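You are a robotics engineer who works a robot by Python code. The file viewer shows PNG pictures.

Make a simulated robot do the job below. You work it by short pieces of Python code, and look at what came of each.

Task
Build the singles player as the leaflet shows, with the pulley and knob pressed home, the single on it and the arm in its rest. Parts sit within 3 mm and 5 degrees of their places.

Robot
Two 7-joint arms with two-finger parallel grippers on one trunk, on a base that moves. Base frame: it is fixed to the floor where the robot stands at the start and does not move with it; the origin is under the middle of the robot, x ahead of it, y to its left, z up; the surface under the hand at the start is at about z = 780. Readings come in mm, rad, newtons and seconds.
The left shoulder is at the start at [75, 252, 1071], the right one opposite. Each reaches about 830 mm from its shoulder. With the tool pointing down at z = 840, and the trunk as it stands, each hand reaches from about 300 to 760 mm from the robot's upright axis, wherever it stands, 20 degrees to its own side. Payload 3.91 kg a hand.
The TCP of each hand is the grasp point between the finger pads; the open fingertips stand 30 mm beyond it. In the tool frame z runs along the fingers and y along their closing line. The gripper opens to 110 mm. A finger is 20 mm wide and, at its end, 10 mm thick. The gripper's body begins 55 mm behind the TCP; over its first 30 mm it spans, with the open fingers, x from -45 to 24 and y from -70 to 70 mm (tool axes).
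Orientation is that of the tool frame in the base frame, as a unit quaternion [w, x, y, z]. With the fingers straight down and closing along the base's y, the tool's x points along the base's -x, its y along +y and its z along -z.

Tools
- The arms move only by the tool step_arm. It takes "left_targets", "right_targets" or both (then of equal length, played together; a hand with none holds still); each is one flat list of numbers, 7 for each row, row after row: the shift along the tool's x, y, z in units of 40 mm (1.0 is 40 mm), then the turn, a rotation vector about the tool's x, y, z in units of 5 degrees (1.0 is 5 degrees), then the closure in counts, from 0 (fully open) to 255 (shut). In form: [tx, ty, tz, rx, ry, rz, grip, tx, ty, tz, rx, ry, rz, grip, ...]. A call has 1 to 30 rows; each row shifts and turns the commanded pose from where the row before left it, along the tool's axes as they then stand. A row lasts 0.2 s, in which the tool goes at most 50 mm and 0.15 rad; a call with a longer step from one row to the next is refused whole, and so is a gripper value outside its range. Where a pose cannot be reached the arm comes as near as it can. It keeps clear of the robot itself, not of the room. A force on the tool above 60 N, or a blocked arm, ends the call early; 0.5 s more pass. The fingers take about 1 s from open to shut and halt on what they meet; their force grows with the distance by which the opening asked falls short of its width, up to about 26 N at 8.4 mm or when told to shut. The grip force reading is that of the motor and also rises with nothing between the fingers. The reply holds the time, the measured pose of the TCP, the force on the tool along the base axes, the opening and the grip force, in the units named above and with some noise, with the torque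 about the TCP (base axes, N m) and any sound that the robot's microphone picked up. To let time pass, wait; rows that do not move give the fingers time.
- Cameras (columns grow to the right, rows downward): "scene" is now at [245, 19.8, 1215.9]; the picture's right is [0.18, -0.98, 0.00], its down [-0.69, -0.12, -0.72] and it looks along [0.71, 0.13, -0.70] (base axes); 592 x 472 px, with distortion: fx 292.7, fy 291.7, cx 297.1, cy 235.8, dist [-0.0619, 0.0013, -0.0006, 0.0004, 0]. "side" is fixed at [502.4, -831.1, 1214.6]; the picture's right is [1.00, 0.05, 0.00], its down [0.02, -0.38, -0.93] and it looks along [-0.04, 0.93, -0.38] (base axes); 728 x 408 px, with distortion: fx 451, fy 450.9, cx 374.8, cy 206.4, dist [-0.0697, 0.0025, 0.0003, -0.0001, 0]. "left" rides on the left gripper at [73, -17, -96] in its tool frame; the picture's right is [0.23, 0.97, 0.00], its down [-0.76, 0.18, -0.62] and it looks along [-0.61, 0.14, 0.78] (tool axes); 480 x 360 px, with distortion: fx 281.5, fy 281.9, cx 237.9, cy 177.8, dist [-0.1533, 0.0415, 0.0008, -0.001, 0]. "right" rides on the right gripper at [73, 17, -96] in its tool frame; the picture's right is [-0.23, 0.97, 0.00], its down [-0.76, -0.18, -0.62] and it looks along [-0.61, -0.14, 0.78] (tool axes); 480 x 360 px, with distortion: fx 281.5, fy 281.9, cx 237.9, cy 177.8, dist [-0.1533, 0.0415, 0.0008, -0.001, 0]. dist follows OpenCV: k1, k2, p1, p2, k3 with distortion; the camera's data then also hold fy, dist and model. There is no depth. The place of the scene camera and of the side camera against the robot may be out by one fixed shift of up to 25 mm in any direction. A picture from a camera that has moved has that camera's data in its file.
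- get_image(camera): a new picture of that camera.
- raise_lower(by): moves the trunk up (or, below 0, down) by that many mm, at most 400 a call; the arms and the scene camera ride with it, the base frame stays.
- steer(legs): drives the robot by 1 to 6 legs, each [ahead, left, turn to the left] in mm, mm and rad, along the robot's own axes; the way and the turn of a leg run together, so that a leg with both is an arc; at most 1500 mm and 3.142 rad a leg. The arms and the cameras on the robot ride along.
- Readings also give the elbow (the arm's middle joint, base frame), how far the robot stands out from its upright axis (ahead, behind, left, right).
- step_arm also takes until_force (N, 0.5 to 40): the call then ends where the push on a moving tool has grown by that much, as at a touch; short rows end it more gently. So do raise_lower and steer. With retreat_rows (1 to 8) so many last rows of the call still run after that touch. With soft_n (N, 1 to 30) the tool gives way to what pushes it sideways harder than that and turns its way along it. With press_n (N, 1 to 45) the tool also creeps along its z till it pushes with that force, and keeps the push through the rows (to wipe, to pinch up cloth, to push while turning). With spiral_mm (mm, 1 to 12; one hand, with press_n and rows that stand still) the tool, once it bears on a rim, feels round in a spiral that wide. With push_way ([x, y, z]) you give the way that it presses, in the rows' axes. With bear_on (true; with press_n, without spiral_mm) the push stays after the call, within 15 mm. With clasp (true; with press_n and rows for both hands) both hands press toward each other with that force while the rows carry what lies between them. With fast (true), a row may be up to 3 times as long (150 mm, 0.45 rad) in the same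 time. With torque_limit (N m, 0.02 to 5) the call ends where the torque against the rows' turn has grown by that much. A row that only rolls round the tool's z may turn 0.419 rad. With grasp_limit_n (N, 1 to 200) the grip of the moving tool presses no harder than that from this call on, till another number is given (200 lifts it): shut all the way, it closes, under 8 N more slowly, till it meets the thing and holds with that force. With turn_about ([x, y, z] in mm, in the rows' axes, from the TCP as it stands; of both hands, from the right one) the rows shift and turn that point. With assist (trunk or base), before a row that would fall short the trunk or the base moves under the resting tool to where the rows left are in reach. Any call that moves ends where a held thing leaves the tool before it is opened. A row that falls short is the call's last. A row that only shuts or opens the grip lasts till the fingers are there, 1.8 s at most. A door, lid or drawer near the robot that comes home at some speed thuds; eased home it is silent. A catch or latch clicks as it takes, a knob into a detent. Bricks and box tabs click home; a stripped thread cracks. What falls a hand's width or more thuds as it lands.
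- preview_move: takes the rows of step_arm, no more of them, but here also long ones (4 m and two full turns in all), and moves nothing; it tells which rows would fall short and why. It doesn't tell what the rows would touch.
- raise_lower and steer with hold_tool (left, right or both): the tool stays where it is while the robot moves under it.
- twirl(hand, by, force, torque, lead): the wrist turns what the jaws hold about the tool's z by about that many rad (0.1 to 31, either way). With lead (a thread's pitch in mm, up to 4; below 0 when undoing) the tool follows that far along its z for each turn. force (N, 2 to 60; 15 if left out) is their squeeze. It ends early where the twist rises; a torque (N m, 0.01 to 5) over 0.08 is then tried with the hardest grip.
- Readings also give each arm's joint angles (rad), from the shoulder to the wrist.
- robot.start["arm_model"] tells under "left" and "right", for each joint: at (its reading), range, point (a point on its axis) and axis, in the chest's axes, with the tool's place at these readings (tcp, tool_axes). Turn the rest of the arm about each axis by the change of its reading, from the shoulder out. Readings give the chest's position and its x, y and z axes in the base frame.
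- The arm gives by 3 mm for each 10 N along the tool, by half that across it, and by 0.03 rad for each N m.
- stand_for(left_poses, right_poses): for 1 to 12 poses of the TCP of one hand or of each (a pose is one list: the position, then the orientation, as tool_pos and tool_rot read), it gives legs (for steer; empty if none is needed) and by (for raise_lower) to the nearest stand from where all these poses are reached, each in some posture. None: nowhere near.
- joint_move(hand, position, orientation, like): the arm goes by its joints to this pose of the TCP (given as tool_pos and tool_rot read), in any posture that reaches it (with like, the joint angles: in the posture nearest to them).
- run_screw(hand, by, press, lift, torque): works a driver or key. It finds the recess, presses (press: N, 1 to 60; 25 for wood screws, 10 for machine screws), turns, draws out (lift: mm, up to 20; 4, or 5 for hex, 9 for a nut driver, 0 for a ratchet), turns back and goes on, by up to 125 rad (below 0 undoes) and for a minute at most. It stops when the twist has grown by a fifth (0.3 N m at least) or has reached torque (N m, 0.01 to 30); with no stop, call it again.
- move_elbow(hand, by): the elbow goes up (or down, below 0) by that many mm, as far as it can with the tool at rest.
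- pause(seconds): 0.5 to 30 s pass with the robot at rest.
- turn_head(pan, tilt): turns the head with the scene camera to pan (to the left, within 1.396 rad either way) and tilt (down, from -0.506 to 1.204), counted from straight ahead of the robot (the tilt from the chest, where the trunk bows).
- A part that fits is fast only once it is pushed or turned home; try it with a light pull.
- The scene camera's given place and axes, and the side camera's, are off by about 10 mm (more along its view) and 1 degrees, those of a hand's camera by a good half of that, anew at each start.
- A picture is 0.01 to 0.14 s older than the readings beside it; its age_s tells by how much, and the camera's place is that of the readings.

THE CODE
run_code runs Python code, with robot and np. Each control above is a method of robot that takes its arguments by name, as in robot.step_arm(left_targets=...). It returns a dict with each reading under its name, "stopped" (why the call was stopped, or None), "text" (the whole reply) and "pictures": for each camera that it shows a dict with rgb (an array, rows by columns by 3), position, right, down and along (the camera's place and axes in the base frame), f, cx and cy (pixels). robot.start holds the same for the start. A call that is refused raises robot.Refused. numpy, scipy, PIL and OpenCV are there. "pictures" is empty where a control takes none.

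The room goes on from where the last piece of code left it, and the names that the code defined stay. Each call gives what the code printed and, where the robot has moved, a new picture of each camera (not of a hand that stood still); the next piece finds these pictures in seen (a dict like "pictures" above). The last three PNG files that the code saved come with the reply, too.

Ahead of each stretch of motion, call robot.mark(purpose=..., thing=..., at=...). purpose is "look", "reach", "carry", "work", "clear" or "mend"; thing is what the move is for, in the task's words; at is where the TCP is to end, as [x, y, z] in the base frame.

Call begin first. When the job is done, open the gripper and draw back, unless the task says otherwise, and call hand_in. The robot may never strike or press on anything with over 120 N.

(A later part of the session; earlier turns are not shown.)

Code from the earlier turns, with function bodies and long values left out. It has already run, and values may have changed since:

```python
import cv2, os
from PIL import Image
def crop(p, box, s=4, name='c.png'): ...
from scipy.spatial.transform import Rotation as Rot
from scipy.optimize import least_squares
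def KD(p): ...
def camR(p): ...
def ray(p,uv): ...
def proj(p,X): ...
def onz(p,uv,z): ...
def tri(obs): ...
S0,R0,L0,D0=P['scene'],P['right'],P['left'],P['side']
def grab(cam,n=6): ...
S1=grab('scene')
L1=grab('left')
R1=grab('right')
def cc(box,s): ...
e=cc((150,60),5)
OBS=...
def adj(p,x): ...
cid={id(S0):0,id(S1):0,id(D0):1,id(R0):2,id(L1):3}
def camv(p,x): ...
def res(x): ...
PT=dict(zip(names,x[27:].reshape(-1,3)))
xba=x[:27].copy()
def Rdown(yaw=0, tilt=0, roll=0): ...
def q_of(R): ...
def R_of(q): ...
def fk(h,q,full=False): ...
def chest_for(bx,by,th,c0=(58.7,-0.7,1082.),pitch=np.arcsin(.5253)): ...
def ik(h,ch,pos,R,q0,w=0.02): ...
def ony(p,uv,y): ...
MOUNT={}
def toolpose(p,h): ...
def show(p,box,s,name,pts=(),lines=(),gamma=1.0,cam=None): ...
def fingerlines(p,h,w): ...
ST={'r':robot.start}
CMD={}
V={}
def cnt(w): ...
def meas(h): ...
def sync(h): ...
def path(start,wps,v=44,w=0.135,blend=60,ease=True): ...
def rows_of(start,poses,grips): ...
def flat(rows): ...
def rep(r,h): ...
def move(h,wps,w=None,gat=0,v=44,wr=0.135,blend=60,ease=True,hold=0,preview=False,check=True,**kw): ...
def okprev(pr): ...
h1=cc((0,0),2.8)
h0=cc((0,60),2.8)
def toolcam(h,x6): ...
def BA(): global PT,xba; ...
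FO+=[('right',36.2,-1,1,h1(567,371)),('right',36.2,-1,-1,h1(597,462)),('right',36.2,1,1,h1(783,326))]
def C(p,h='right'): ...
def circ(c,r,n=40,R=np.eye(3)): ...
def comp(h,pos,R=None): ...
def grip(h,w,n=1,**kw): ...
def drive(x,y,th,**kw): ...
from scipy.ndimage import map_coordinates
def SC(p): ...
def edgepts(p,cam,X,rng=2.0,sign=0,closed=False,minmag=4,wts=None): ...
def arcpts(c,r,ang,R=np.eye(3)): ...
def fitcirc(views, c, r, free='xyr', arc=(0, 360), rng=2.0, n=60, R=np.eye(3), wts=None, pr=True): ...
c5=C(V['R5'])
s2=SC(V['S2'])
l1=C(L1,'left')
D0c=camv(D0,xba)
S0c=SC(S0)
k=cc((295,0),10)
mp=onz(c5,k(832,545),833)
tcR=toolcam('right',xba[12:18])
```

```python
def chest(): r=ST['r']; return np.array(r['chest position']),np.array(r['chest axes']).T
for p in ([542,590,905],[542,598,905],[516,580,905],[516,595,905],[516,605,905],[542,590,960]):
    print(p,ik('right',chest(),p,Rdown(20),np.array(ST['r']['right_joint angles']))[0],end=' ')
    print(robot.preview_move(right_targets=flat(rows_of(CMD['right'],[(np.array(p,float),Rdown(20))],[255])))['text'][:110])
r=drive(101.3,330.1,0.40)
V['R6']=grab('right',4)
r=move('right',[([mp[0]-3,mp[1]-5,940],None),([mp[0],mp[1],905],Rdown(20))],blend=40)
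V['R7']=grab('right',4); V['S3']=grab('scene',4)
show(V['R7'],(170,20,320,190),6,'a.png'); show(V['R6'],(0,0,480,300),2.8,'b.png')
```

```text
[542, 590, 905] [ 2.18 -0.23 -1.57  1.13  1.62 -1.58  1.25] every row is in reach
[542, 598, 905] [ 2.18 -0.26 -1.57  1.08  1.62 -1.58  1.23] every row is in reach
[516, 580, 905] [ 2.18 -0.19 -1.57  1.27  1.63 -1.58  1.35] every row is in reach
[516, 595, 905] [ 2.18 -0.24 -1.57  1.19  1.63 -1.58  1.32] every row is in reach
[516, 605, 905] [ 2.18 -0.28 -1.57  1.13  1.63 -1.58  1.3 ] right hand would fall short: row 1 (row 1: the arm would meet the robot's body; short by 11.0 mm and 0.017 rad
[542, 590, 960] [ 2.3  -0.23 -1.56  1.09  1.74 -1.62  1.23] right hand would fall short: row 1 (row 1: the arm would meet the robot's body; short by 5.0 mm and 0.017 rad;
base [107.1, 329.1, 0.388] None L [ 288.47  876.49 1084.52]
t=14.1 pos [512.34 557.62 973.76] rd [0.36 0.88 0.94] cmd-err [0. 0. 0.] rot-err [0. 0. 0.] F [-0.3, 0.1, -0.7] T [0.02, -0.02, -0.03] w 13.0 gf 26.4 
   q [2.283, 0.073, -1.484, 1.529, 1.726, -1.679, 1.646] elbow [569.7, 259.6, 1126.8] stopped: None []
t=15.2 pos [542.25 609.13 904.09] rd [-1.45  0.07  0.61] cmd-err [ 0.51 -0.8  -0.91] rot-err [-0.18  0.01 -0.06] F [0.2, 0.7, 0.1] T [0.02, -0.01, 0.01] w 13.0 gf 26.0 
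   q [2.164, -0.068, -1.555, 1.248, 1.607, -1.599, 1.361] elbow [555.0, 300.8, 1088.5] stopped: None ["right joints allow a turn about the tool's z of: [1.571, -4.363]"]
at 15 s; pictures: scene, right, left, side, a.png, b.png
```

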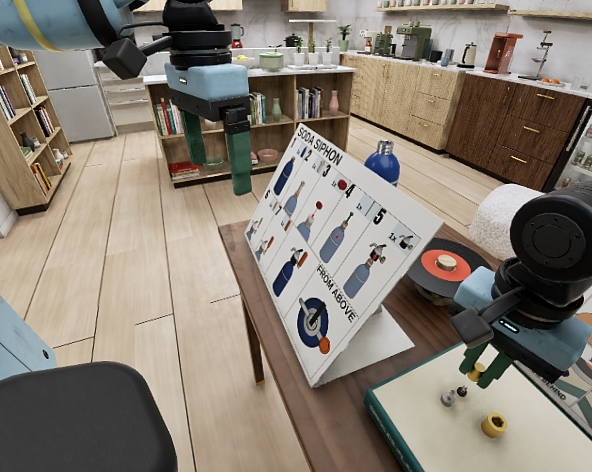

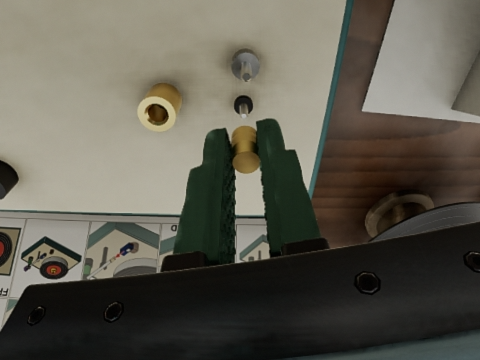

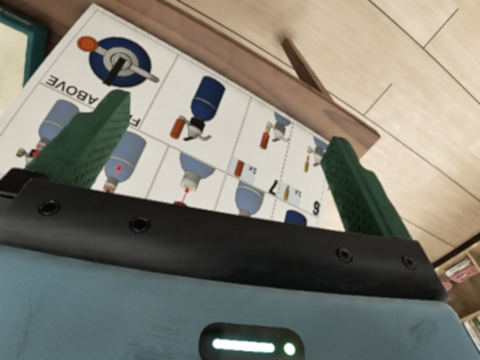

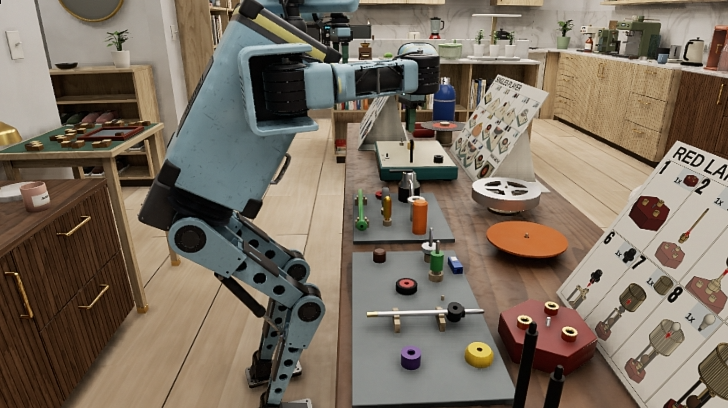

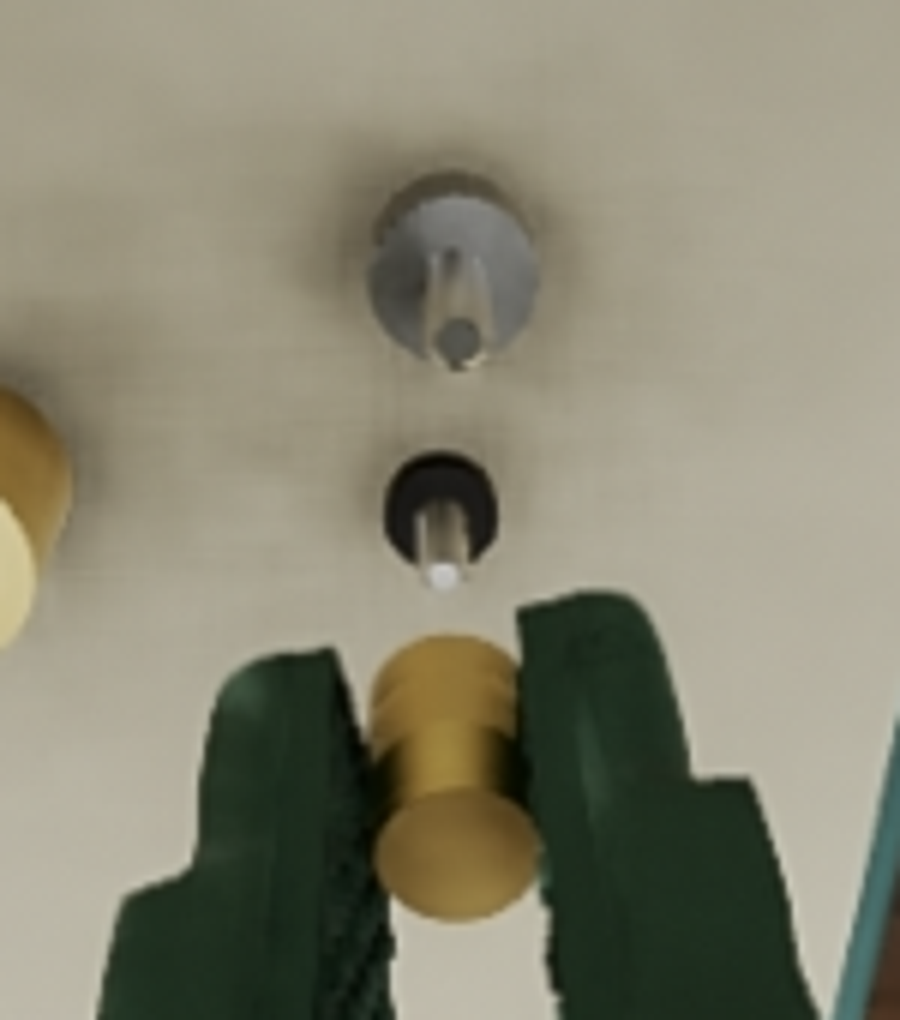

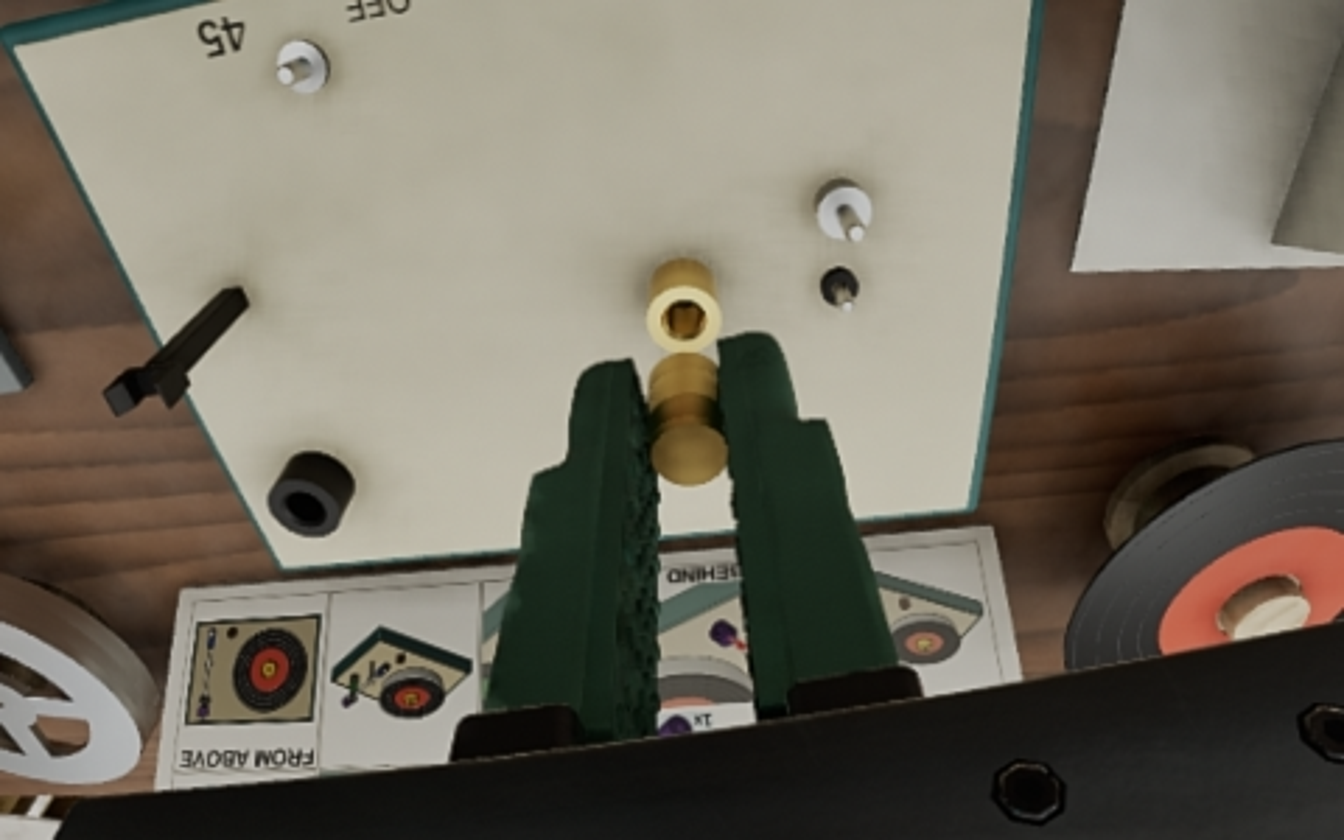

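```python
c6=C(V['R6']); c7=C(V['R7']); m=cc((170,20),6)
print('mtip',tri([(c5,k(898,592)),(c6,h1(847,306)),(c7,m(443,575))]))
print('itip',tri([(c5,k(961,270)),(c6,h1(856,233)),(c7,m(459,340))]))
print('cFL',tri([(c5,h1(1188,391)),(c6,h1(969,509))]))
print('cFR',tri([(c5,h1(461,541)),(c6,h1(283,566))]))
vs=[(V[n],C(V[n])) for n in ('R5','R6','R7')]
X,_=tri([(c5,h1(910,196)),(c6,h1(684,319)),(c7,(156,114))]); print(X,_)
bo=fitcirc(vs,X,11,'xyzr')
for v_ in vs: fitcirc([v_],bo[:3],bo[3],'xy')
bi=fitcirc(vs,bo[:3],6.7,'r')
X,_=tri([(c5,k(830,543)),(c6,h1(839,287)),(c7,m(441,512))]); print(X,_)
mo=fitcirc(vs,X,6,'xyzr',arc=(-140,140))
X,_=tri([(c5,h1(494,466)),(c6,h1(306,507))]); print(X,_)
so=fitcirc(vs[:2],X,14,'xyzr',arc=(100,260))
```

```text
mtip (array([540.81, 608.72, 847.86]), [array([-0.2, -0.4]), array([0.2, 0.8]), array([ 0.1, -0.5])])
itip (array([514.69, 606.3 , 856.83]), [array([-0.3, -0.3]), array([0.2, 0.9]), array([ 0.1, -1. ])])
cFL (array([636.61, 675.26, 828.66]), [array([-0.2, -0.3]), array([0.1, 0.3])])
cFR (array([672.53, 384.22, 821.39]), [array([-0.1, -0.1]), array([0.1, 0.1])])
[543.42 559.56 851.51] [array([-0.1, -0.1]), array([0.2, 0.8]), array([-0. , -0.9])]
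circle [543.95 559.71 851.8   10.95] n 178 med 0.2
circle [544.   559.74 851.8   10.95] n 60 med 0.11
circle [543.14 559.42 851.8   10.95] n 58 med 0.1
circle [544.01 559.7  851.8   10.95] n 60 med 0.1
circle [543.95 559.71 851.8    6.75] n 175 med 0.2
[540.65 608.81 834.3 ] [array([-0.3, -0.6]), array([0.2, 0.7]), array([ 0.1, -0.2])]
circle [541.14 609.02 832.77   6.14] n 176 med 0.3
[624.44 416.12 838.84] [array([-0.2, -0.2]), array([0.1, 0.2])]
circle [623.37 417.05 841.57  14.31] n 119 med 0.2
at 15 s; pictures: none, as the robot has not moved
```

```python
# circle-edge and point bundle fit for the right camera
CI={ # name: [centre, radius, [(view, arc)]]
'bearing':[bo[:3],bo[3],[('R5',(0,360)),('R6',(0,360)),('R7',(0,360))]],
'mcollar':[mo[:3],mo[3],[('R5',(-140,140)),('R6',(-140,140)),('R7',(-140,140))]],
'pulley':[PT['pulley'],6.35,[('R1',(0,360)),('R2',(0,360)),('R3',(0,360))]],
'purple':[PT['purple'],12.5,[('R0',(0,360)),('R1',(0,360)),('R2',(0,360))]],
'idlerred':[PT['idler'],12,[('R0',(0,360)),('R1',(0,360))]],
'mat':[PT['matpin']-[0,0,8],78,[('R0',(0,360)),('R1',(-30,110))]],
}
j=cc((170,70),7)
PO={n:[([k_ for k_,v_ in V.items() if v_ is (R1 if p is R0 else p)][0],uv) for p,uv in o if cid[id(p)]==2] for n,o in OBS.items() if n not in('pulley','purple','idler')}
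PO={n:o for n,o in PO.items() if len(o)>1}
PO['peg'].append(('R3',j(140,243)))
PO['mtip']=[('R5',k(898,592)),('R6',h1(847,306)),('R7',m(443,575))]
PO['itip']=[('R5',k(961,270)),('R6',h1(856,233)),('R7',m(459,340))]
PO['cFL']=[('R5',h1(1188,391)),('R6',h1(969,509))]; PO['cFR']=[('R5',h1(461,541)),('R6',h1(283,566))]
for n,(c_,r_,vv) in CI.items():
    PO[n]=[]
    for vn,ar in vv:
        z=fitcirc([(V[vn],C(V[vn]),ar)],c_,r_,'xyr',rng=3,pr=False); print(n,vn,z)
        PO[n].append((vn,proj(C(V[vn]),z[:3])))
def BA2(sp=0.0,sr=0.0,intr=False,pr=True):
    names=list(PO); vn=sorted({v_ for o in PO.values() for v_,_ in o})
    X0=np.array([tri([(C(V[v_]),uv) for v_,uv in PO[n]])[0] for n in names]); nv=len(vn)
    def ki(q,x):
        q=dict(q); q['f']*=1+x[9]; q['fy']*=1+x[9]; q['cx']+=x[10]; q['cy']+=x[11]; return q
    def res(x,pr=False):
        Xs=x[12+6*nv:].reshape(-1,3); o=[]
        cams={v_:ki(adj(adj(V[v_],x[:6]),x[12+6*i:18+6*i]),x) for i,v_ in enumerate(vn)}
        for n,Xi in zip(names,Xs):
            rr=[proj(cams[v_],Xi)-uv for v_,uv in PO[n]]; o+=list(np.concatenate(rr)/(.15 if n in CI else .3))
            if pr: print(n,Xi,np.round([np.linalg.norm(e_) for e_ in rr],1))
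        tc=ki(toolcam('right',x[:6]),x)
        for h,w,sy,sx,uv in FO:
            if h=='right': o+=list((proj(tc,[sx*(10+x[6]),sy*(w/2+x[7]),30+x[8]])-uv)/.8)
        o+=list(x[:3]/4)+list(x[3:6]/.01)+list(x[6:9]/.7)+list(x[9:12]/(np.array([.005,1.5,1.5]) if intr else 1e-5))
        o+=list((x[12:12+6*nv].reshape(-1,6)/np.array([sp+1e-4]*3+[sr+1e-6]*3)).ravel())
        return np.array(o)
    s=least_squares(res,np.r_[xba[12:18],np.zeros(6+6*nv),X0.ravel()],x_scale='jac'); x=s.x
    if pr: res(x,True)
    print('cost',s.cost,'dof',len(s.fun)-len(x),x[:3],np.degrees(x[3:6]),x[6:9],x[9]*100,x[10:12])
    if sp: print({v_:np.round(x[12+6*i:15+6*i],1).tolist() for i,v_ in enumerate(vn)})
    return x
x1=BA2(); x2=BA2(intr=True,pr=False); x3=BA2(.5,.001)
```

```text
bearing R5 [544.01 559.75 851.8   11.05]
bearing R6 [543.15 559.43 851.8   10.99]
bearing R7 [543.99 559.71 851.8   10.88]
mcollar R5 [541.3  609.01 832.77   6.16]
mcollar R6 [540.38 608.92 832.77   6.23]
mcollar R7 [541.3  608.87 832.77   6.21]
pulley R1 [ 612.48 -221.55  813.63    6.36]
pulley R2 [ 612.25 -222.04  813.63    6.3 ]
pulley R3 [ 611.45 -222.45  813.63    6.31]
purple R0 [ 526.36 -370.06  808.42   12.87]
purple R1 [ 526.93 -369.23  808.42   12.89]
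purple R2 [ 526.37 -370.22  808.42   12.93]
idlerred R0 [ 522.73 -195.64  804.09   12.14]
idlerred R1 [ 522.69 -195.1   804.09   12.02]
mat R0 [761.94 -24.23 811.87  78.42]
mat R1 [760.2  -23.36 811.87  77.74]
yellow [ 615.4  -355.63  807.07] [0.6 0.4 0.1]
spindle [565.95 -92.7  858.08] [0. 0.]
matpin [758.06 -24.07 820.81] [0.1 0. ]
tFL [615.57 -48.9  792.72] [0.1 0.1]
peg [ 578.64 -220.4   802.77] [0.8 0.7 0.6]
armhub [ 590.27 -284.57  820.58] [0.1 0. ]
armtip [ 464.66 -292.75  812.42] [0.4 0.2]
leafc [ 773.08 -183.58  785.93] [0.4 0.4 1.4]
mtip [540.68 608.74 848.06] [0.4 0.9 0.3]
itip [514.59 606.35 857.03] [0.3 1.1 0.6]
cFL [636.39 675.14 828.97] [0.3 0.3]
cFR [671.83 384.39 822.35] [0.2 0.2]
bearing [543.65 559.64 851.83] [0.3 0.7 0.3]
mcollar [540.91 608.93 832.86] [0.3 0.7 0.3]
pulley [ 611.57 -221.85  814.14] [0.8 0.8 1. ]
purple [ 526.3  -369.07  809.44] [0.5 0.5 0.1]
idlerred [ 522.08 -194.57  806.22] [0.3 0.1]
mat [758.9  -24.   813.38] [0.6 0.3]
cost 154.53481616362518 dof 56 [-4.17 -2.85  4.38] [-0.62  0.71 -0.03] [-0.13  1.34  0.27] 6.077001634357699e-05 [ 0. -0.]
cost 84.78807453722403 dof 56 [-2.75 -2.62  1.83] [-0.37  0.2  -0.11] [-0.19  1.17  0.12] 2.2986355893939194 [ 0.15 -0.79]
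yellow [ 616.58 -359.12  803.77] [0.2 0.1 0. ]
spindle [566.57 -93.15 856.03] [0.1 0.1]
matpin [759.02 -24.46 818.22] [0.5 0.3]
tFL [615.95 -49.26 790.42] [0.4 0.2]
peg [ 579.97 -222.51  797.79] [0.2 0.1 0. ]
armhub [ 591.12 -286.73  817.96] [0.4 0.1]
armtip [ 464.19 -293.55  812.41] [0.1 0. ]
leafc [ 773.41 -184.39  784.16] [0.1 0.4 0.9]
mtip [541.6  608.92 845.9 ] [0.1 0.2 0.1]
itip [515.31 606.52 855.12] [0.1 0.3 0.2]
cFL [636.91 674.77 827.53] [0.1 0.1]
cFR [672.83 383.58 820.8 ] [0.1 0.1]
bearing [544.41 559.44 850.23] [0.  0.1 0. ]
mcollar [541.73 609.05 830.68] [0.  0.1 0.1]
pulley [ 613.36 -223.38  810.82] [0.1 0.1 0. ]
purple [ 526.3  -371.62  807.48] [0. 0. 0.]
idlerred [ 522.08 -196.01  803.78] [0. 0.]
mat [759.84 -24.4  810.75] [0.2 0.1]
cost 26.832509266005083 dof 56 [-3.81 -2.06  5.35] [-0.37  0.58 -0.11] [-0.25  1.05 -0.16] 2.8737245028932007e-06 [-0. -0.]
{'R0': [0.2, 0.1, 0.3], 'R1': [-0.6, 0.0, -0.5], 'R2': [-0.1, 0.0, 0.2], 'R3': [0.5, -0.2, -0.0], 'R5': [-0.2, 0.0, 0.1], 'R6': [0.2, 0.5, 0.3], 'R7': [0.1, -0.4, -0.3]}
at 15 s; pictures: none, as the robot has not moved
```

```python
def down(h,dz,force=6,step=3,**kw):
    p,R=CMD[h]; return move(h,[(p-[0,0,dz],None)],v=step,ease=False,until_force=force,**kw)
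def partpose(h,off):
    tp,tR=meas(h); return tp+tR.apply(off)
off=np.array([0.1,0,34.])
Rg=Rdown(20)
r=move('right',[comp('right',np.array([541.1,608.8,851.5])-Rg.apply(off),Rg)],v=12)
V['R8']=grab('right',3); print(partpose('right',off))
c8=C(V['R8']); fitcirc([(V['R8'],c8)],bo[:3],bo[3],'xyr')
show(V['R8'],(170,40,320,190),6,'a.png',cam=c8,lines=[circ([541.3,608.87,832.77],6.2)])
```

```text
t=16.2 pos [540.95 610.11 888.2 ] rd [-0.75 -0.81 -0.7 ] cmd-err [0.27 0.48 1.79] rot-err [ 0.1  -0.16 -0.19] F [0.4, 0.7, 0.4] T [0.02, -0.03, -0.02] w 13.0 gf 26.0 
   q [2.149, -0.063, -1.593, 1.26, 1.6, -1.552, 1.37] elbow [554.4, 297.6, 1082.8] stopped: None ["right joints allow a turn about the tool's z of: [1.571, -4.363]"]
[540.96 610.25 854.2 ]
circle [543.92 560.24 851.8   10.94] n 60 med 0.1
at 16 s; pictures: scene, right, side, a.png
```

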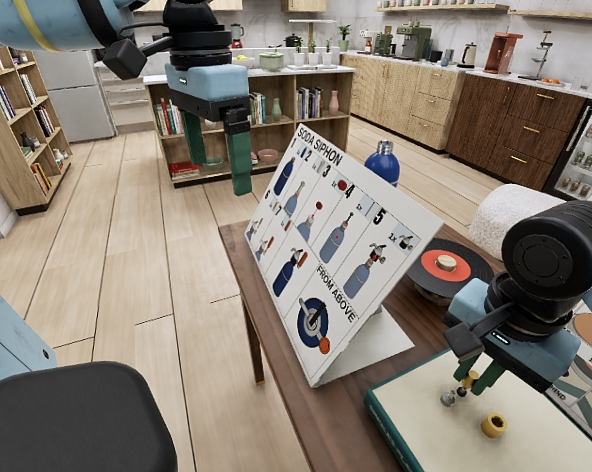

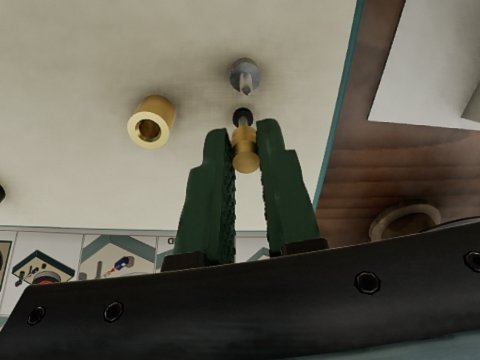

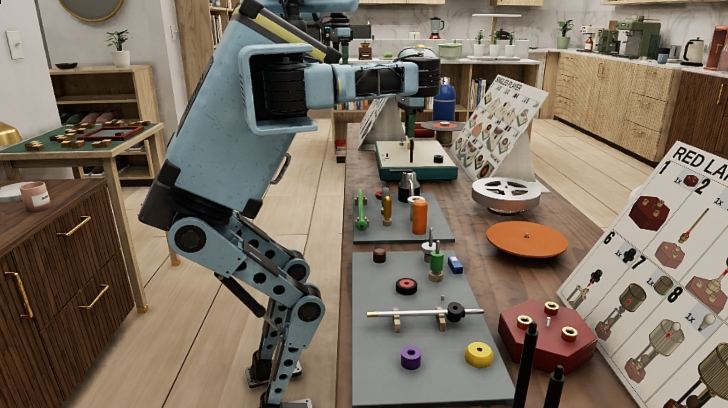

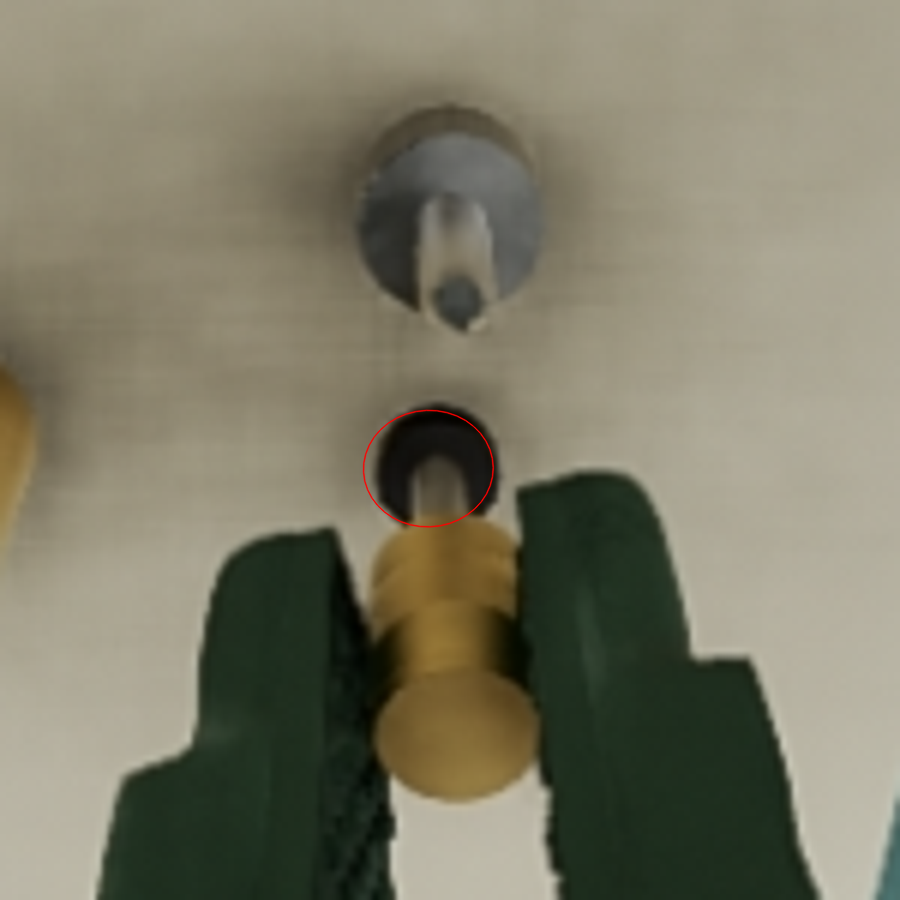

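```python
def fkw(h,r=None):
    r=r or ST['r']; return np.array(r['chest position'])+np.array(r['chest axes']).T@fk(h,r[h+'_joint angles'])[0]
print('fk now',fkw('right'),'cmd',CMD['right'][0],ST['r']['chest position'],ST['r']['chest axes'],ST['r']['right_tool_rot'])
r7=dict(ST['r']); r7['right_joint angles']=[2.164, -0.068, -1.555, 1.248, 1.607, -1.599, 1.361]; print('fk R7',fkw('right',r7))
def corner(p,uv,w=4):
    g=cv2.cvtColor(p['rgb'],cv2.COLOR_RGB2GRAY).astype(np.float32)
    return cv2.cornerSubPix(g,np.array([[uv]],np.float32),(w,w),(-1,-1),(3,50,1e-3))[0,0].astype(float)
m8=cc((170,40),6)
prs=[]
for c_,r_,ar in ((bo[:3],bo[3],(0,360)),(mo[:3],6.2,(-130,130))):
    z7=fitcirc([(V['R7'],c7,ar)],c_,r_,'xyr'); z8=fitcirc([(V['R8'],c8,ar)],c_,r_,'xyr',rng=3); prs.append((z7[:3],proj(c8,z8[:3])))
prs.append((onz(c7,m(459,340),856),m8(457,298)))
prs.append((onz(c7,corner(V['R7'],(362,111)),785),corner(V['R8'],(369,120))))
def f(x):
    q=dict(c8); q['position']=q['position']+x[:3]; q=adj(q,np.r_[0,0,0,x[3:]])
    return np.r_[np.concatenate([proj(q,X)-uv for X,uv in prs])/.2,x[3:]/.001]
s=least_squares(f,np.zeros(6),x_scale='jac'); print(s.x[:3],np.degrees(s.x[3:]),s.fun)
for i in range(3):
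    p=robot.get_image(camera='right')['pictures']['right']; print(p['position'],p['along'],p['age_s'])
print(ST['r']['pictures'].keys(), ST['r']['pictures']['right']['position'] if 'right' in ST['r']['pictures'] else None)
```

```text
fk now [541.48 609.05 888.28] cmd [540.69 609.63 886.41] [157.2, 353.4, 1083.8] [[0.7878, 0.3247, -0.5234], [-0.381, 0.9246, -0.0001], [0.4839, 0.1995, 0.8521]] [0.001, -0.171, 0.985, 0.002]
fk R7 [541.55 608.94 906.75]
circle [543.99 559.71 851.8   10.88] n 60 med 0.1
circle [543.92 560.24 851.8   10.94] n 60 med 0.1
circle [540.97 608.81 832.77   5.96] n 60 med 0.21
circle [540.51 609.64 832.77   5.86] n 54 med 0.11
[ 0.81 -0.69 -0.81] [ 0.02 -0.01  0.02] [-0.52 -1.53 -0.3   0.89  0.64  1.02  0.05 -0.66  0.3  -0.26  0.4 ]
[466.  600.1 983.8] [ 0.62  0.08 -0.78] 0.046
[466.  600.1 983.8] [ 0.62  0.08 -0.78] 0.046
[466.  600.1 983.8] [ 0.62  0.08 -0.78] 0.046
dict_keys([]) None
at 16 s; pictures: none, as the robot has not moved
```

```python
def campose(h):
    p=robot.get_image(camera=h)['pictures'][h]; tp,tR=toolpose(p,h); return tp,Rot.from_matrix(tR)
def fuse(h,tp,tR,r):
    cR=np.array(r['chest axes']).T; fp,fR=fk(h,r[h+'_joint angles'])
    pos=(tp+np.array(r[h+'_tool_pos'])+np.array(r['chest position'])+cR@fp)/3
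    return pos,Rot.concatenate([tR,R_of(r[h+'_tool_rot']),Rot.from_matrix(cR@fR)]).mean()
def meas(h): return fuse(h,*campose(h),ST['r'])
def snap(name,h='right',n=3):
    p=grab(h,n)
    if h in('left','right'):
        tp,tR=toolpose(p,h); p['raw']=(tp,tR); p['rd']={k:v for k,v in ST['r'].items() if k!='pictures'}; p['cmd']=CMD[h]
        tp,tR=fuse(h,tp,Rot.from_matrix(tR),ST['r']); p['tool']=(tp,tR)
        p['position']=tp+tR.apply(MOUNT[h][0]); p['right'],p['down'],p['along']=(tR.as_matrix()@MOUNT[h][1]).T
        V[name]=p; return p,C(p,h)
    V[name]=p; return p,(SC(p) if h=='scene' else dict(D0c,rgb=p['rgb']))
def rel(h,d,**kw): return move(h,[(CMD[h][0]+np.array(d,float),None)],**kw)
p=CMD['right'][0]
r=move('right',[(p+[-.2,-.6,-3],None),(p+[-.2,-.6,-22],None)],v=2.5,ease=False,blend=0,until_force=6)
print(r['text'])
p9,c9=snap('R9'); show(p9,(170,40,320,190),6,'a.png',cam=c9,lines=[circ([541,609,832.77],6.)])
s,sc=snap('S4','scene'); crop(s,(420,350,520,440),10,'b.png')
```

```text
t=18.3 pos [541.62 608.97 866.94] rd [-0.72  0.83  0.36] cmd-err [ 1.13 -0.06  2.53] rot-err [ 0.24 -0.13 -0.28] F [1.6, 1.1, 3.7] T [-0.02, 0.01, 0.03] w 13.0 gf 26.1 
   q [2.112, -0.061, -1.611, 1.262, 1.571, -1.524, 1.37] elbow [554.5, 299.8, 1069.3] stopped: None ["right joints allow a turn about the tool's z of: [1.571, -4.363]", 'heard: snap']
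time_s: 18.3
left_tool_pos: [287.2, 877.2, 1084.3]
left_tool_rot: [0.0, -0.194, 0.981, 0.0]
left_ft_force: [0.1, -0.4, 0.3]
left_ft_torque: [0.02, -0.01, 0.01]
left_width: 110.2
left_grip_force: 0.0
left_joint angles: [0.592, 2.004, 0.295, 1.96, 2.103, -1.693, 0.478]
left_elbow: [-15.9, 877.0, 1220.8]
right_tool_pos: [540.9, 609.8, 867.3]
right_tool_rot: [0.002, -0.171, 0.985, 0.004]
right_ft_force: [1.6, 1.1, 3.7]
right_ft_torque: [-0.02, 0.01, 0.03]
right_width: 13.0
right_grip_force: 26.1
right_joint angles: [2.112, -0.061, -1.611, 1.262, 1.571, -1.524, 1.37]
right_elbow: [554.5, 299.8, 1069.3]
right joints allow a turn about the tool's z of: [1.571, -4.363]
trunk travel left (down, up): [-336.0, 179.0]
robot x, y, heading: [107.0, 329.1, 0.388]
stands out: [556.0, 309.0, 628.0, 310.0]
chest position: [157.1, 353.3, 1083.8]
chest axes: [[0.7878, 0.3248, -0.5233], [-0.3811, 0.9245, 0.0], [0.4839, 0.1994, 0.8521]]
head pan, tilt: [0.852, 0.62]
heard: snap
at 18 s; pictures: scene, right, side, a.png, b.png
```

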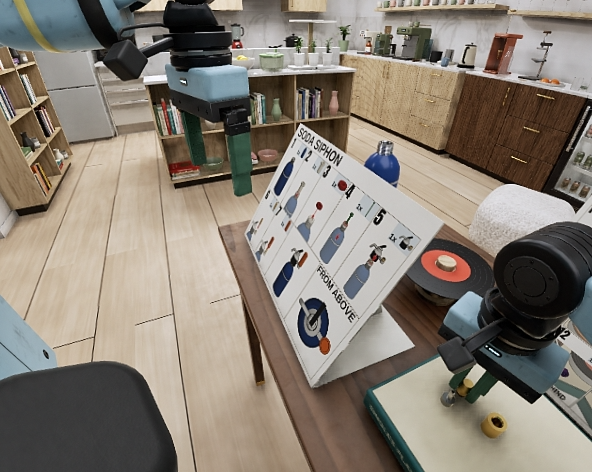

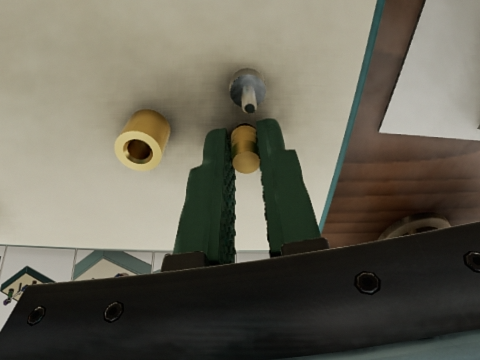

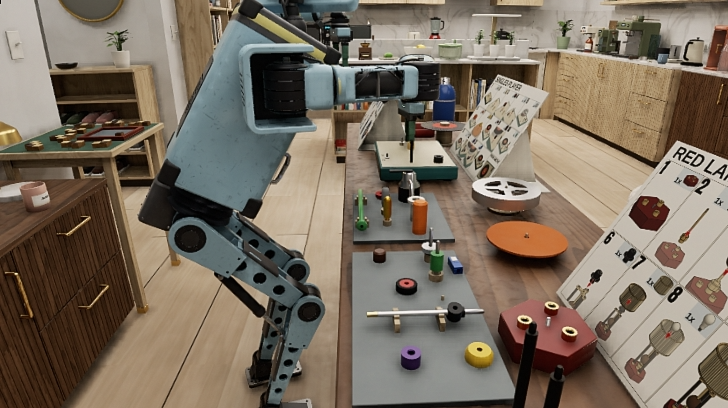

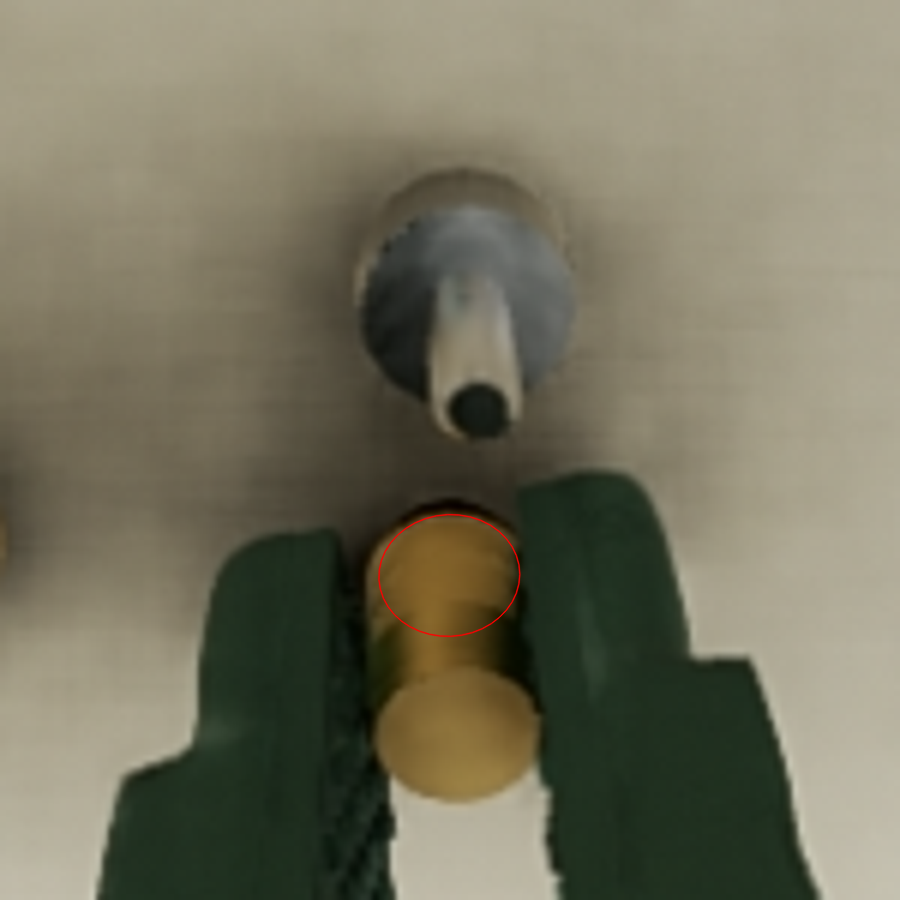

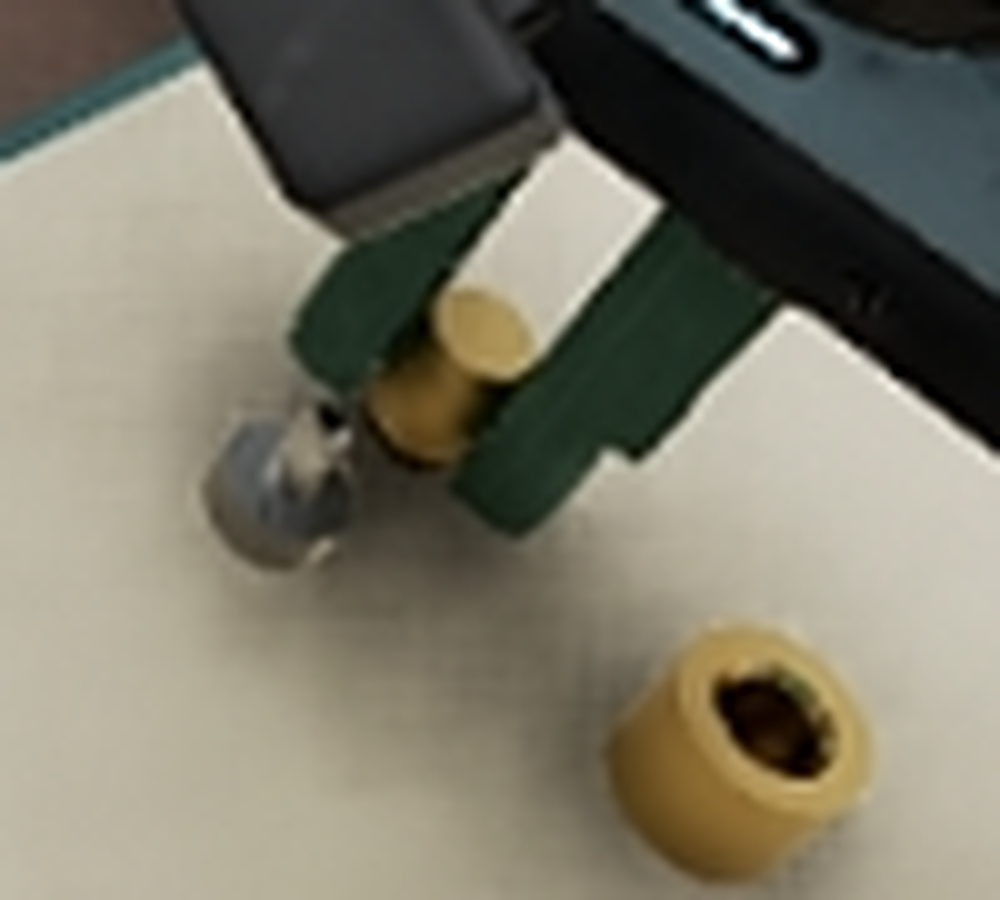

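```python
robot.mark(purpose='work',thing='pulley',at=[541,609,867])
r=rel('right',[0,0,-3.5],v=1.5,ease=False,hold=2)
r=rel('right',[0,0,5.8],v=2,ease=False,hold=3)
```

```text
t=19.3 pos [541.86 608.85 867.15] rd [-0.96  0.95  0.15] cmd-err [ 1.37 -0.18  6.25] rot-err [ 0.18 -0.2  -0.29] F [0.3, -1.6, 9.9] T [-0.07, -0.04, 0.0] w 13.0 gf 26.5 
   q [2.112, -0.063, -1.611, 1.257, 1.569, -1.525, 1.367] elbow [552.5, 302.3, 1069.2] stopped: None ["right joints allow a turn about the tool's z of: [1.571, -4.363]"]
t=20.6 pos [541.41 608.73 866.88] rd [-0.51  1.17  0.42] cmd-err [ 0.93 -0.3   0.17] rot-err [-0.01 -0.17 -0.32] F [1.0, -3.8, 0.5] T [-0.05, 0.01, 0.01] w 13.0 gf 25.8 
   q [2.112, -0.065, -1.609, 1.255, 1.571, -1.529, 1.367] elbow [552.5, 301.5, 1069.6] stopped: None ["right joints allow a turn about the tool's z of: [1.571, -4.363]"]
at 21 s; pictures: scene, side
```

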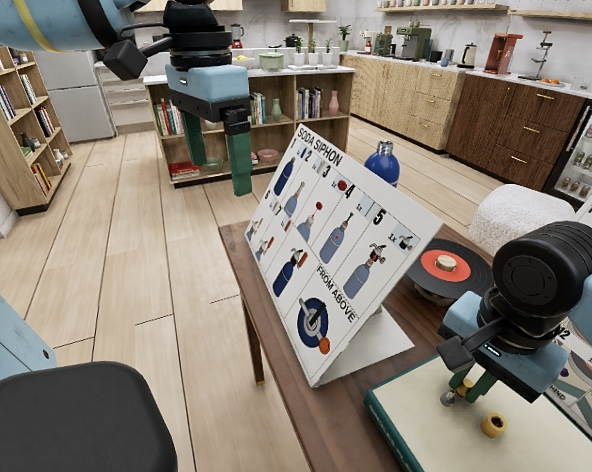

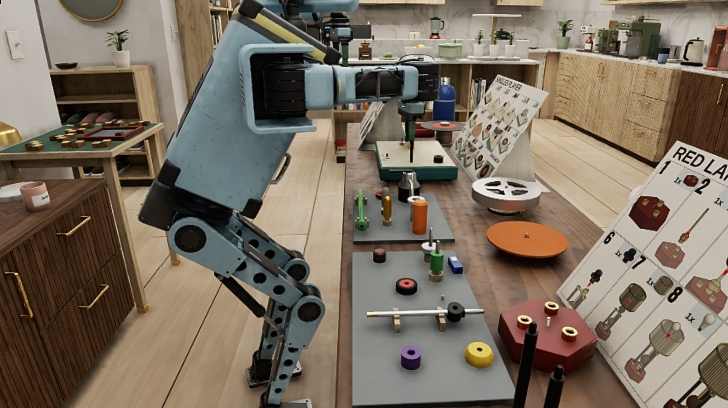

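```python
r=rel('right',[0,0,2.0],v=2,ease=False,hold=3)
p=CMD['right'][0]
WP=[(p+[0,0,85],None),([610,420,975],Rdown(5)),([640,130,975],Rdown(-15)),([590,-120,965],Rdown(-35)),([522,-195,930],Rdown(-45)),([522,-195,880],None)]
pr=move('right',WP,preview=True)
q=np.array(ST['r']['right_joint angles'])
for pp,RR in path(CMD['right'],WP)[::2]:
    q,er,mar,el=ik('right',chest(),pp,RR,q,w=.1); print(pp,q,round(er,1),round(mar,2),el)
```

```text
t=21.5 pos [541.41 608.95 870.42] rd [-0.61 -0.15 -0.92] cmd-err [ 0.92 -0.08  1.71] rot-err [ 0.11 -0.04 -0.34] F [2.1, -0.4, 0.1] T [-0.05, -0.05, -0.04] w 13.0 gf 25.7 
   q [2.115, -0.063, -1.604, 1.26, 1.573, -1.532, 1.37] elbow [555.9, 298.6, 1068.4] stopped: None ["right joints allow a turn about the tool's z of: [1.571, -4.363]", 'heard: pop']
24 rows; every row is in reach
[540.49 609.03 886.03] [ 2.12 -0.06 -1.57  1.26  1.57 -1.57  1.37] 0.0 0.34 [ 555.21  300.09 1075.78]
[550.   583.15 952.26] [ 2.22  0.02 -1.5   1.34  1.65 -1.66  1.4 ] 0.0 0.35 [ 566.34  275.9  1111.54]
[579.43 503.14 965.63] [ 2.26  0.27 -1.51  1.58  1.7  -1.67  1.51] 0.0 0.34 [ 593.02  196.32 1122.03]
[605.91 421.14 973.31] [ 2.29  0.51 -1.53  1.75  1.74 -1.67  1.56] 0.0 0.34 [ 599.25  114.49 1128.36]
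[618.73 335.6  975.  ] [ 2.32  0.77 -1.55  1.92  1.76 -1.67  1.57] 0.0 0.33 [ 585.32   30.94 1128.1 ]
[627.64 249.46 975.  ] [ 2.37  1.02 -1.59  2.03  1.77 -1.69  1.53] 0.0 0.32 [ 551.15  -46.69 1123.33]
[635.68 163.25 974.88] [ 2.43  1.26 -1.64  2.07  1.76 -1.72  1.44] 0.0 0.29 [ 502.22 -110.2  1112.93]
[629.37  77.09 972.88] [ 2.49  1.5  -1.68  2.09  1.73 -1.79  1.34] 0.0 0.22 [ 442.94 -158.48 1091.96]
[612.44  -7.78 969.49] [ 2.36  1.72 -1.51  2.07  1.69 -1.85  1.21] 0.0 0.16 [ 378.48 -189.2  1072.21]
[593.56 -92.08 964.89] [ 2.1   1.91 -1.31  1.99  1.68 -1.79  1.06] 0.0 0.22 [ 314.7  -204.25 1084.8 ]
[ 550.64 -163.41  944.57] [ 2.08  2.11 -1.37  1.95  1.65 -1.72  0.95] 0.0 0.29 [ 248.67 -206.56 1087.67]
[ 522.   -195.    894.43] [ 2.09  2.22 -1.53  1.95  1.59 -1.58  0.91] 0.0 0.34 [ 213.5  -202.64 1081.63]
at 22 s; pictures: scene, right, side
```

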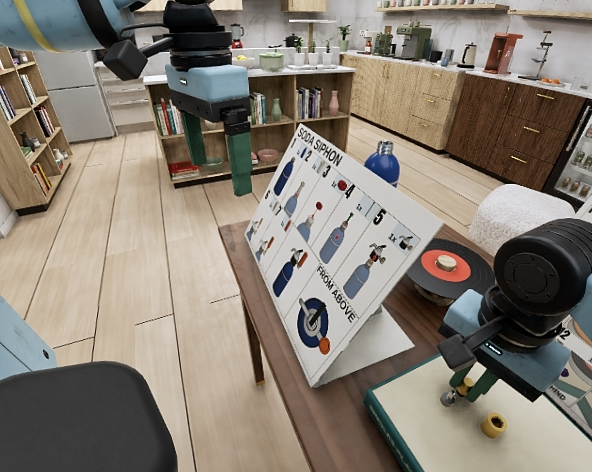

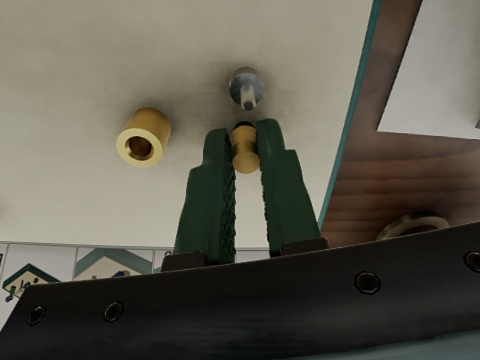

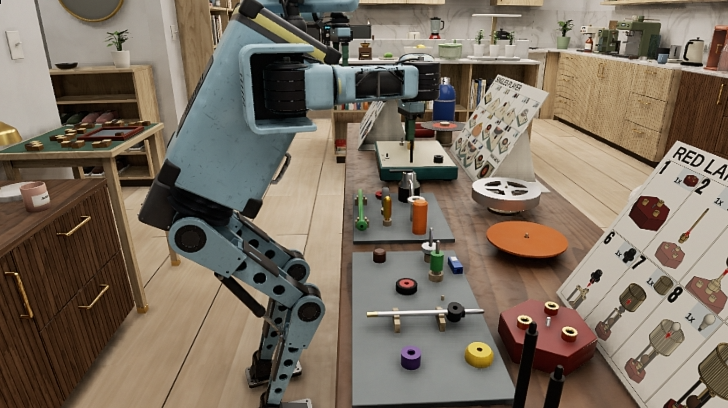

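```python
robot.mark(purpose='work',thing='pulley',at=[541,609,867])
r=rel('right',[0,0,13],v=5,ease=False)
r=rel('right',[0.3,0,-22],v=2.5,ease=False,hold=2,until_force=20)
```

```text
t=22.4 pos [541.44 609.63 883.5 ] rd [ 0.56 -0.33 -0.8 ] cmd-err [0.95 0.6  1.79] rot-err [ 0.18  0.02 -0.29] F [-0.2, -1.0, -0.4] T [0.02, 0.02, -0.03] w 13.0 gf 25.8 
   q [2.133, -0.063, -1.587, 1.258, 1.585, -1.552, 1.368] elbow [556.0, 299.5, 1076.5] stopped: None ["right joints allow a turn about the tool's z of: [1.571, -4.363]"]
t=24.8 pos [541.86 609.05 866.87] rd [-0.66 -1.35 -0.37] cmd-err [1.07 0.02 7.16] rot-err [ 0.25 -0.27 -0.33] F [3.1, -2.9, 13.0] T [-0.11, -0.07, -0.01] w 13.0 gf 26.1 
   q [2.105, -0.063, -1.6, 1.257, 1.559, -1.532, 1.368] elbow [552.4, 299.9, 1067.9] stopped: None ["right joints allow a turn about the tool's z of: [1.571, -4.363]", 'heard: snap']
at 25 s; pictures: scene, right, side
```

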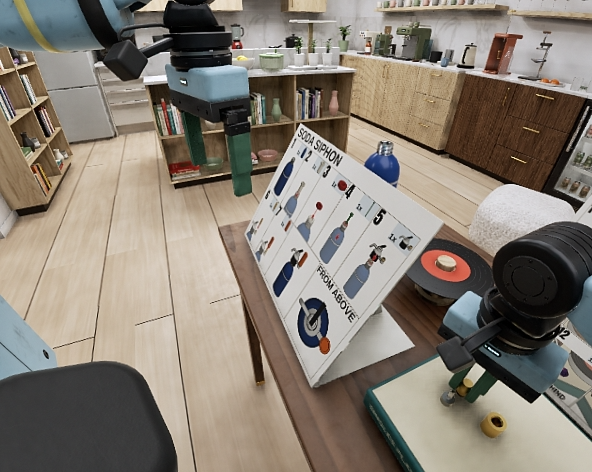

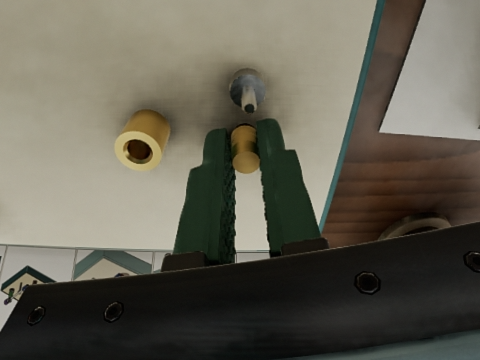

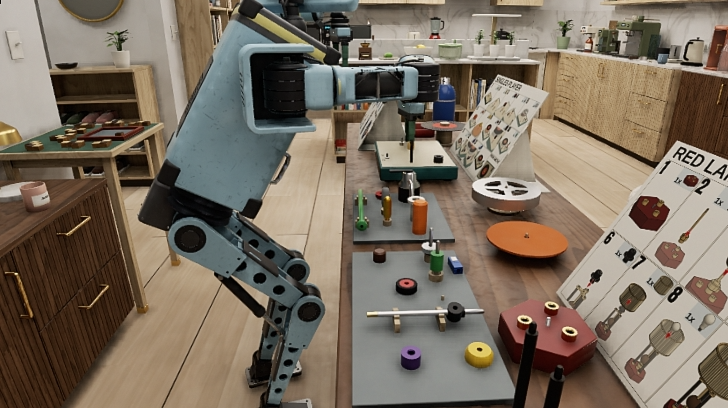

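```python
p=CMD['right'][0]
rows=rows_of(CMD['right'],[(p+[0.3*d/7.5,-0.2*d/7.5,d],CMD['right'][1]) for d in (2,4,5.5,6.5,7,7.5,7.5,7.5,7.5)],[255]*9)
r=robot.step_arm(right_targets=flat(rows)); CMD['right']=(p+[.3,-.2,7.5],CMD['right'][1]); rep(r,'right')
p10,c10=snap('R10')
for pp in (p9,p10): fitcirc([(pp,c9)],bo[:3],bo[3],'xyr')
```

```text
t=26.7 pos [541.46 609.22 866.69] rd [-0.16 -1.42 -0.19] cmd-err [ 0.38  0.39 -0.52] rot-err [ 0.11 -0.19 -0.3 ] F [2.0, -0.7, -2.1] T [0.0, -0.08, 0.01] w 13.0 gf 26.0 
   q [2.105, -0.063, -1.599, 1.26, 1.559, -1.536, 1.37] elbow [554.8, 300.5, 1070.8] stopped: None ["right joints allow a turn about the tool's z of: [1.571, -4.363]"]
circle [543.13 559.64 851.8   10.87] n 60 med 0.1
circle [543.04 559.61 851.8   10.83] n 60 med 0.1
at 27 s; pictures: scene, side
```

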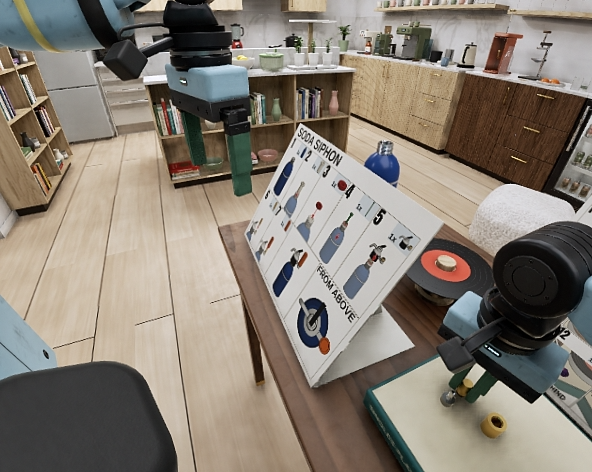

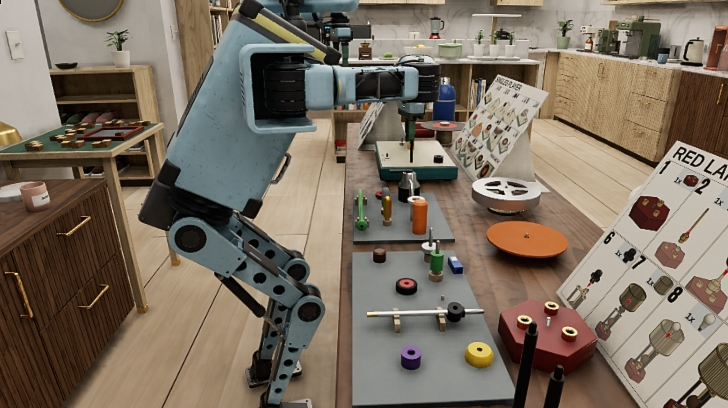

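```python
robot.mark(purpose='clear',thing='pulley',at=[541,609,950])
r=grip('right',27)
robot.mark(purpose='reach',thing='idler wheel',at=[522,-195,824])
p=CMD['right'][0]
r=move('right',[(p+[0,0,85],None),([610,420,975],Rdown(5)),([635,130,970],Rdown(-15)),([580,-130,955],Rdown(-35)),([522.5,-195,915],Rdown(-45)),([522.5,-195,865],None)],w=56,gat=3)
pI,cI=snap('I1')
zi=fitcirc([(pI,cI)],[522.5,-195,804],12,'xyr',rng=5)
show(pI,(170,30,320,160),7,'a.png',cam=cI,lines=[circ(zi[:3],zi[3]),circ(zi[:3],17.5),circ(zi[:3]-[0,0,13],17.5)],gamma=.6)
r=robot.turn_head(pan=-0.15,tilt=0.92); ST['r']=r
s,sc=snap('S5','scene',8)
```

```text
t=27.3 pos [540.08 610.08 867.74] rd [-0.28 -0.38  0.26] cmd-err [-1.    1.25  0.53] rot-err [ 0.12 -0.18 -0.25] F [-0.9, -1.0, -0.2] T [-0.01, 0.04, 0.06] w 27.1 gf 0.1 
   q [2.105, -0.065, -1.597, 1.26, 1.559, -1.538, 1.372] elbow [556.5, 299.9, 1066.1] stopped: None ["right joints allow a turn about the tool's z of: [1.571, -4.363]"]
t=32.6 pos [ 521.72 -195.46  866.36] rd [-1.42  0.86 -0.76] cmd-err [-0.78 -0.46  1.36] rot-err [ 0.03  0.01 -0.02] F [0.0, -0.2, 0.1] T [-0.01, -0.03, 0.01] w 56.1 gf 0.1 
   q [2.149, 2.218, -1.627, 1.948, 1.543, -1.545, 0.908] elbow [214.1, -204.2, 1066.3] stopped: None ["right joints allow a turn about the tool's z of: [2.094, -3.84]"]
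circle [ 521.56 -195.47  804.     12.02] n 60 med 0.1
at 34 s; pictures: scene, right, side, a.png
```

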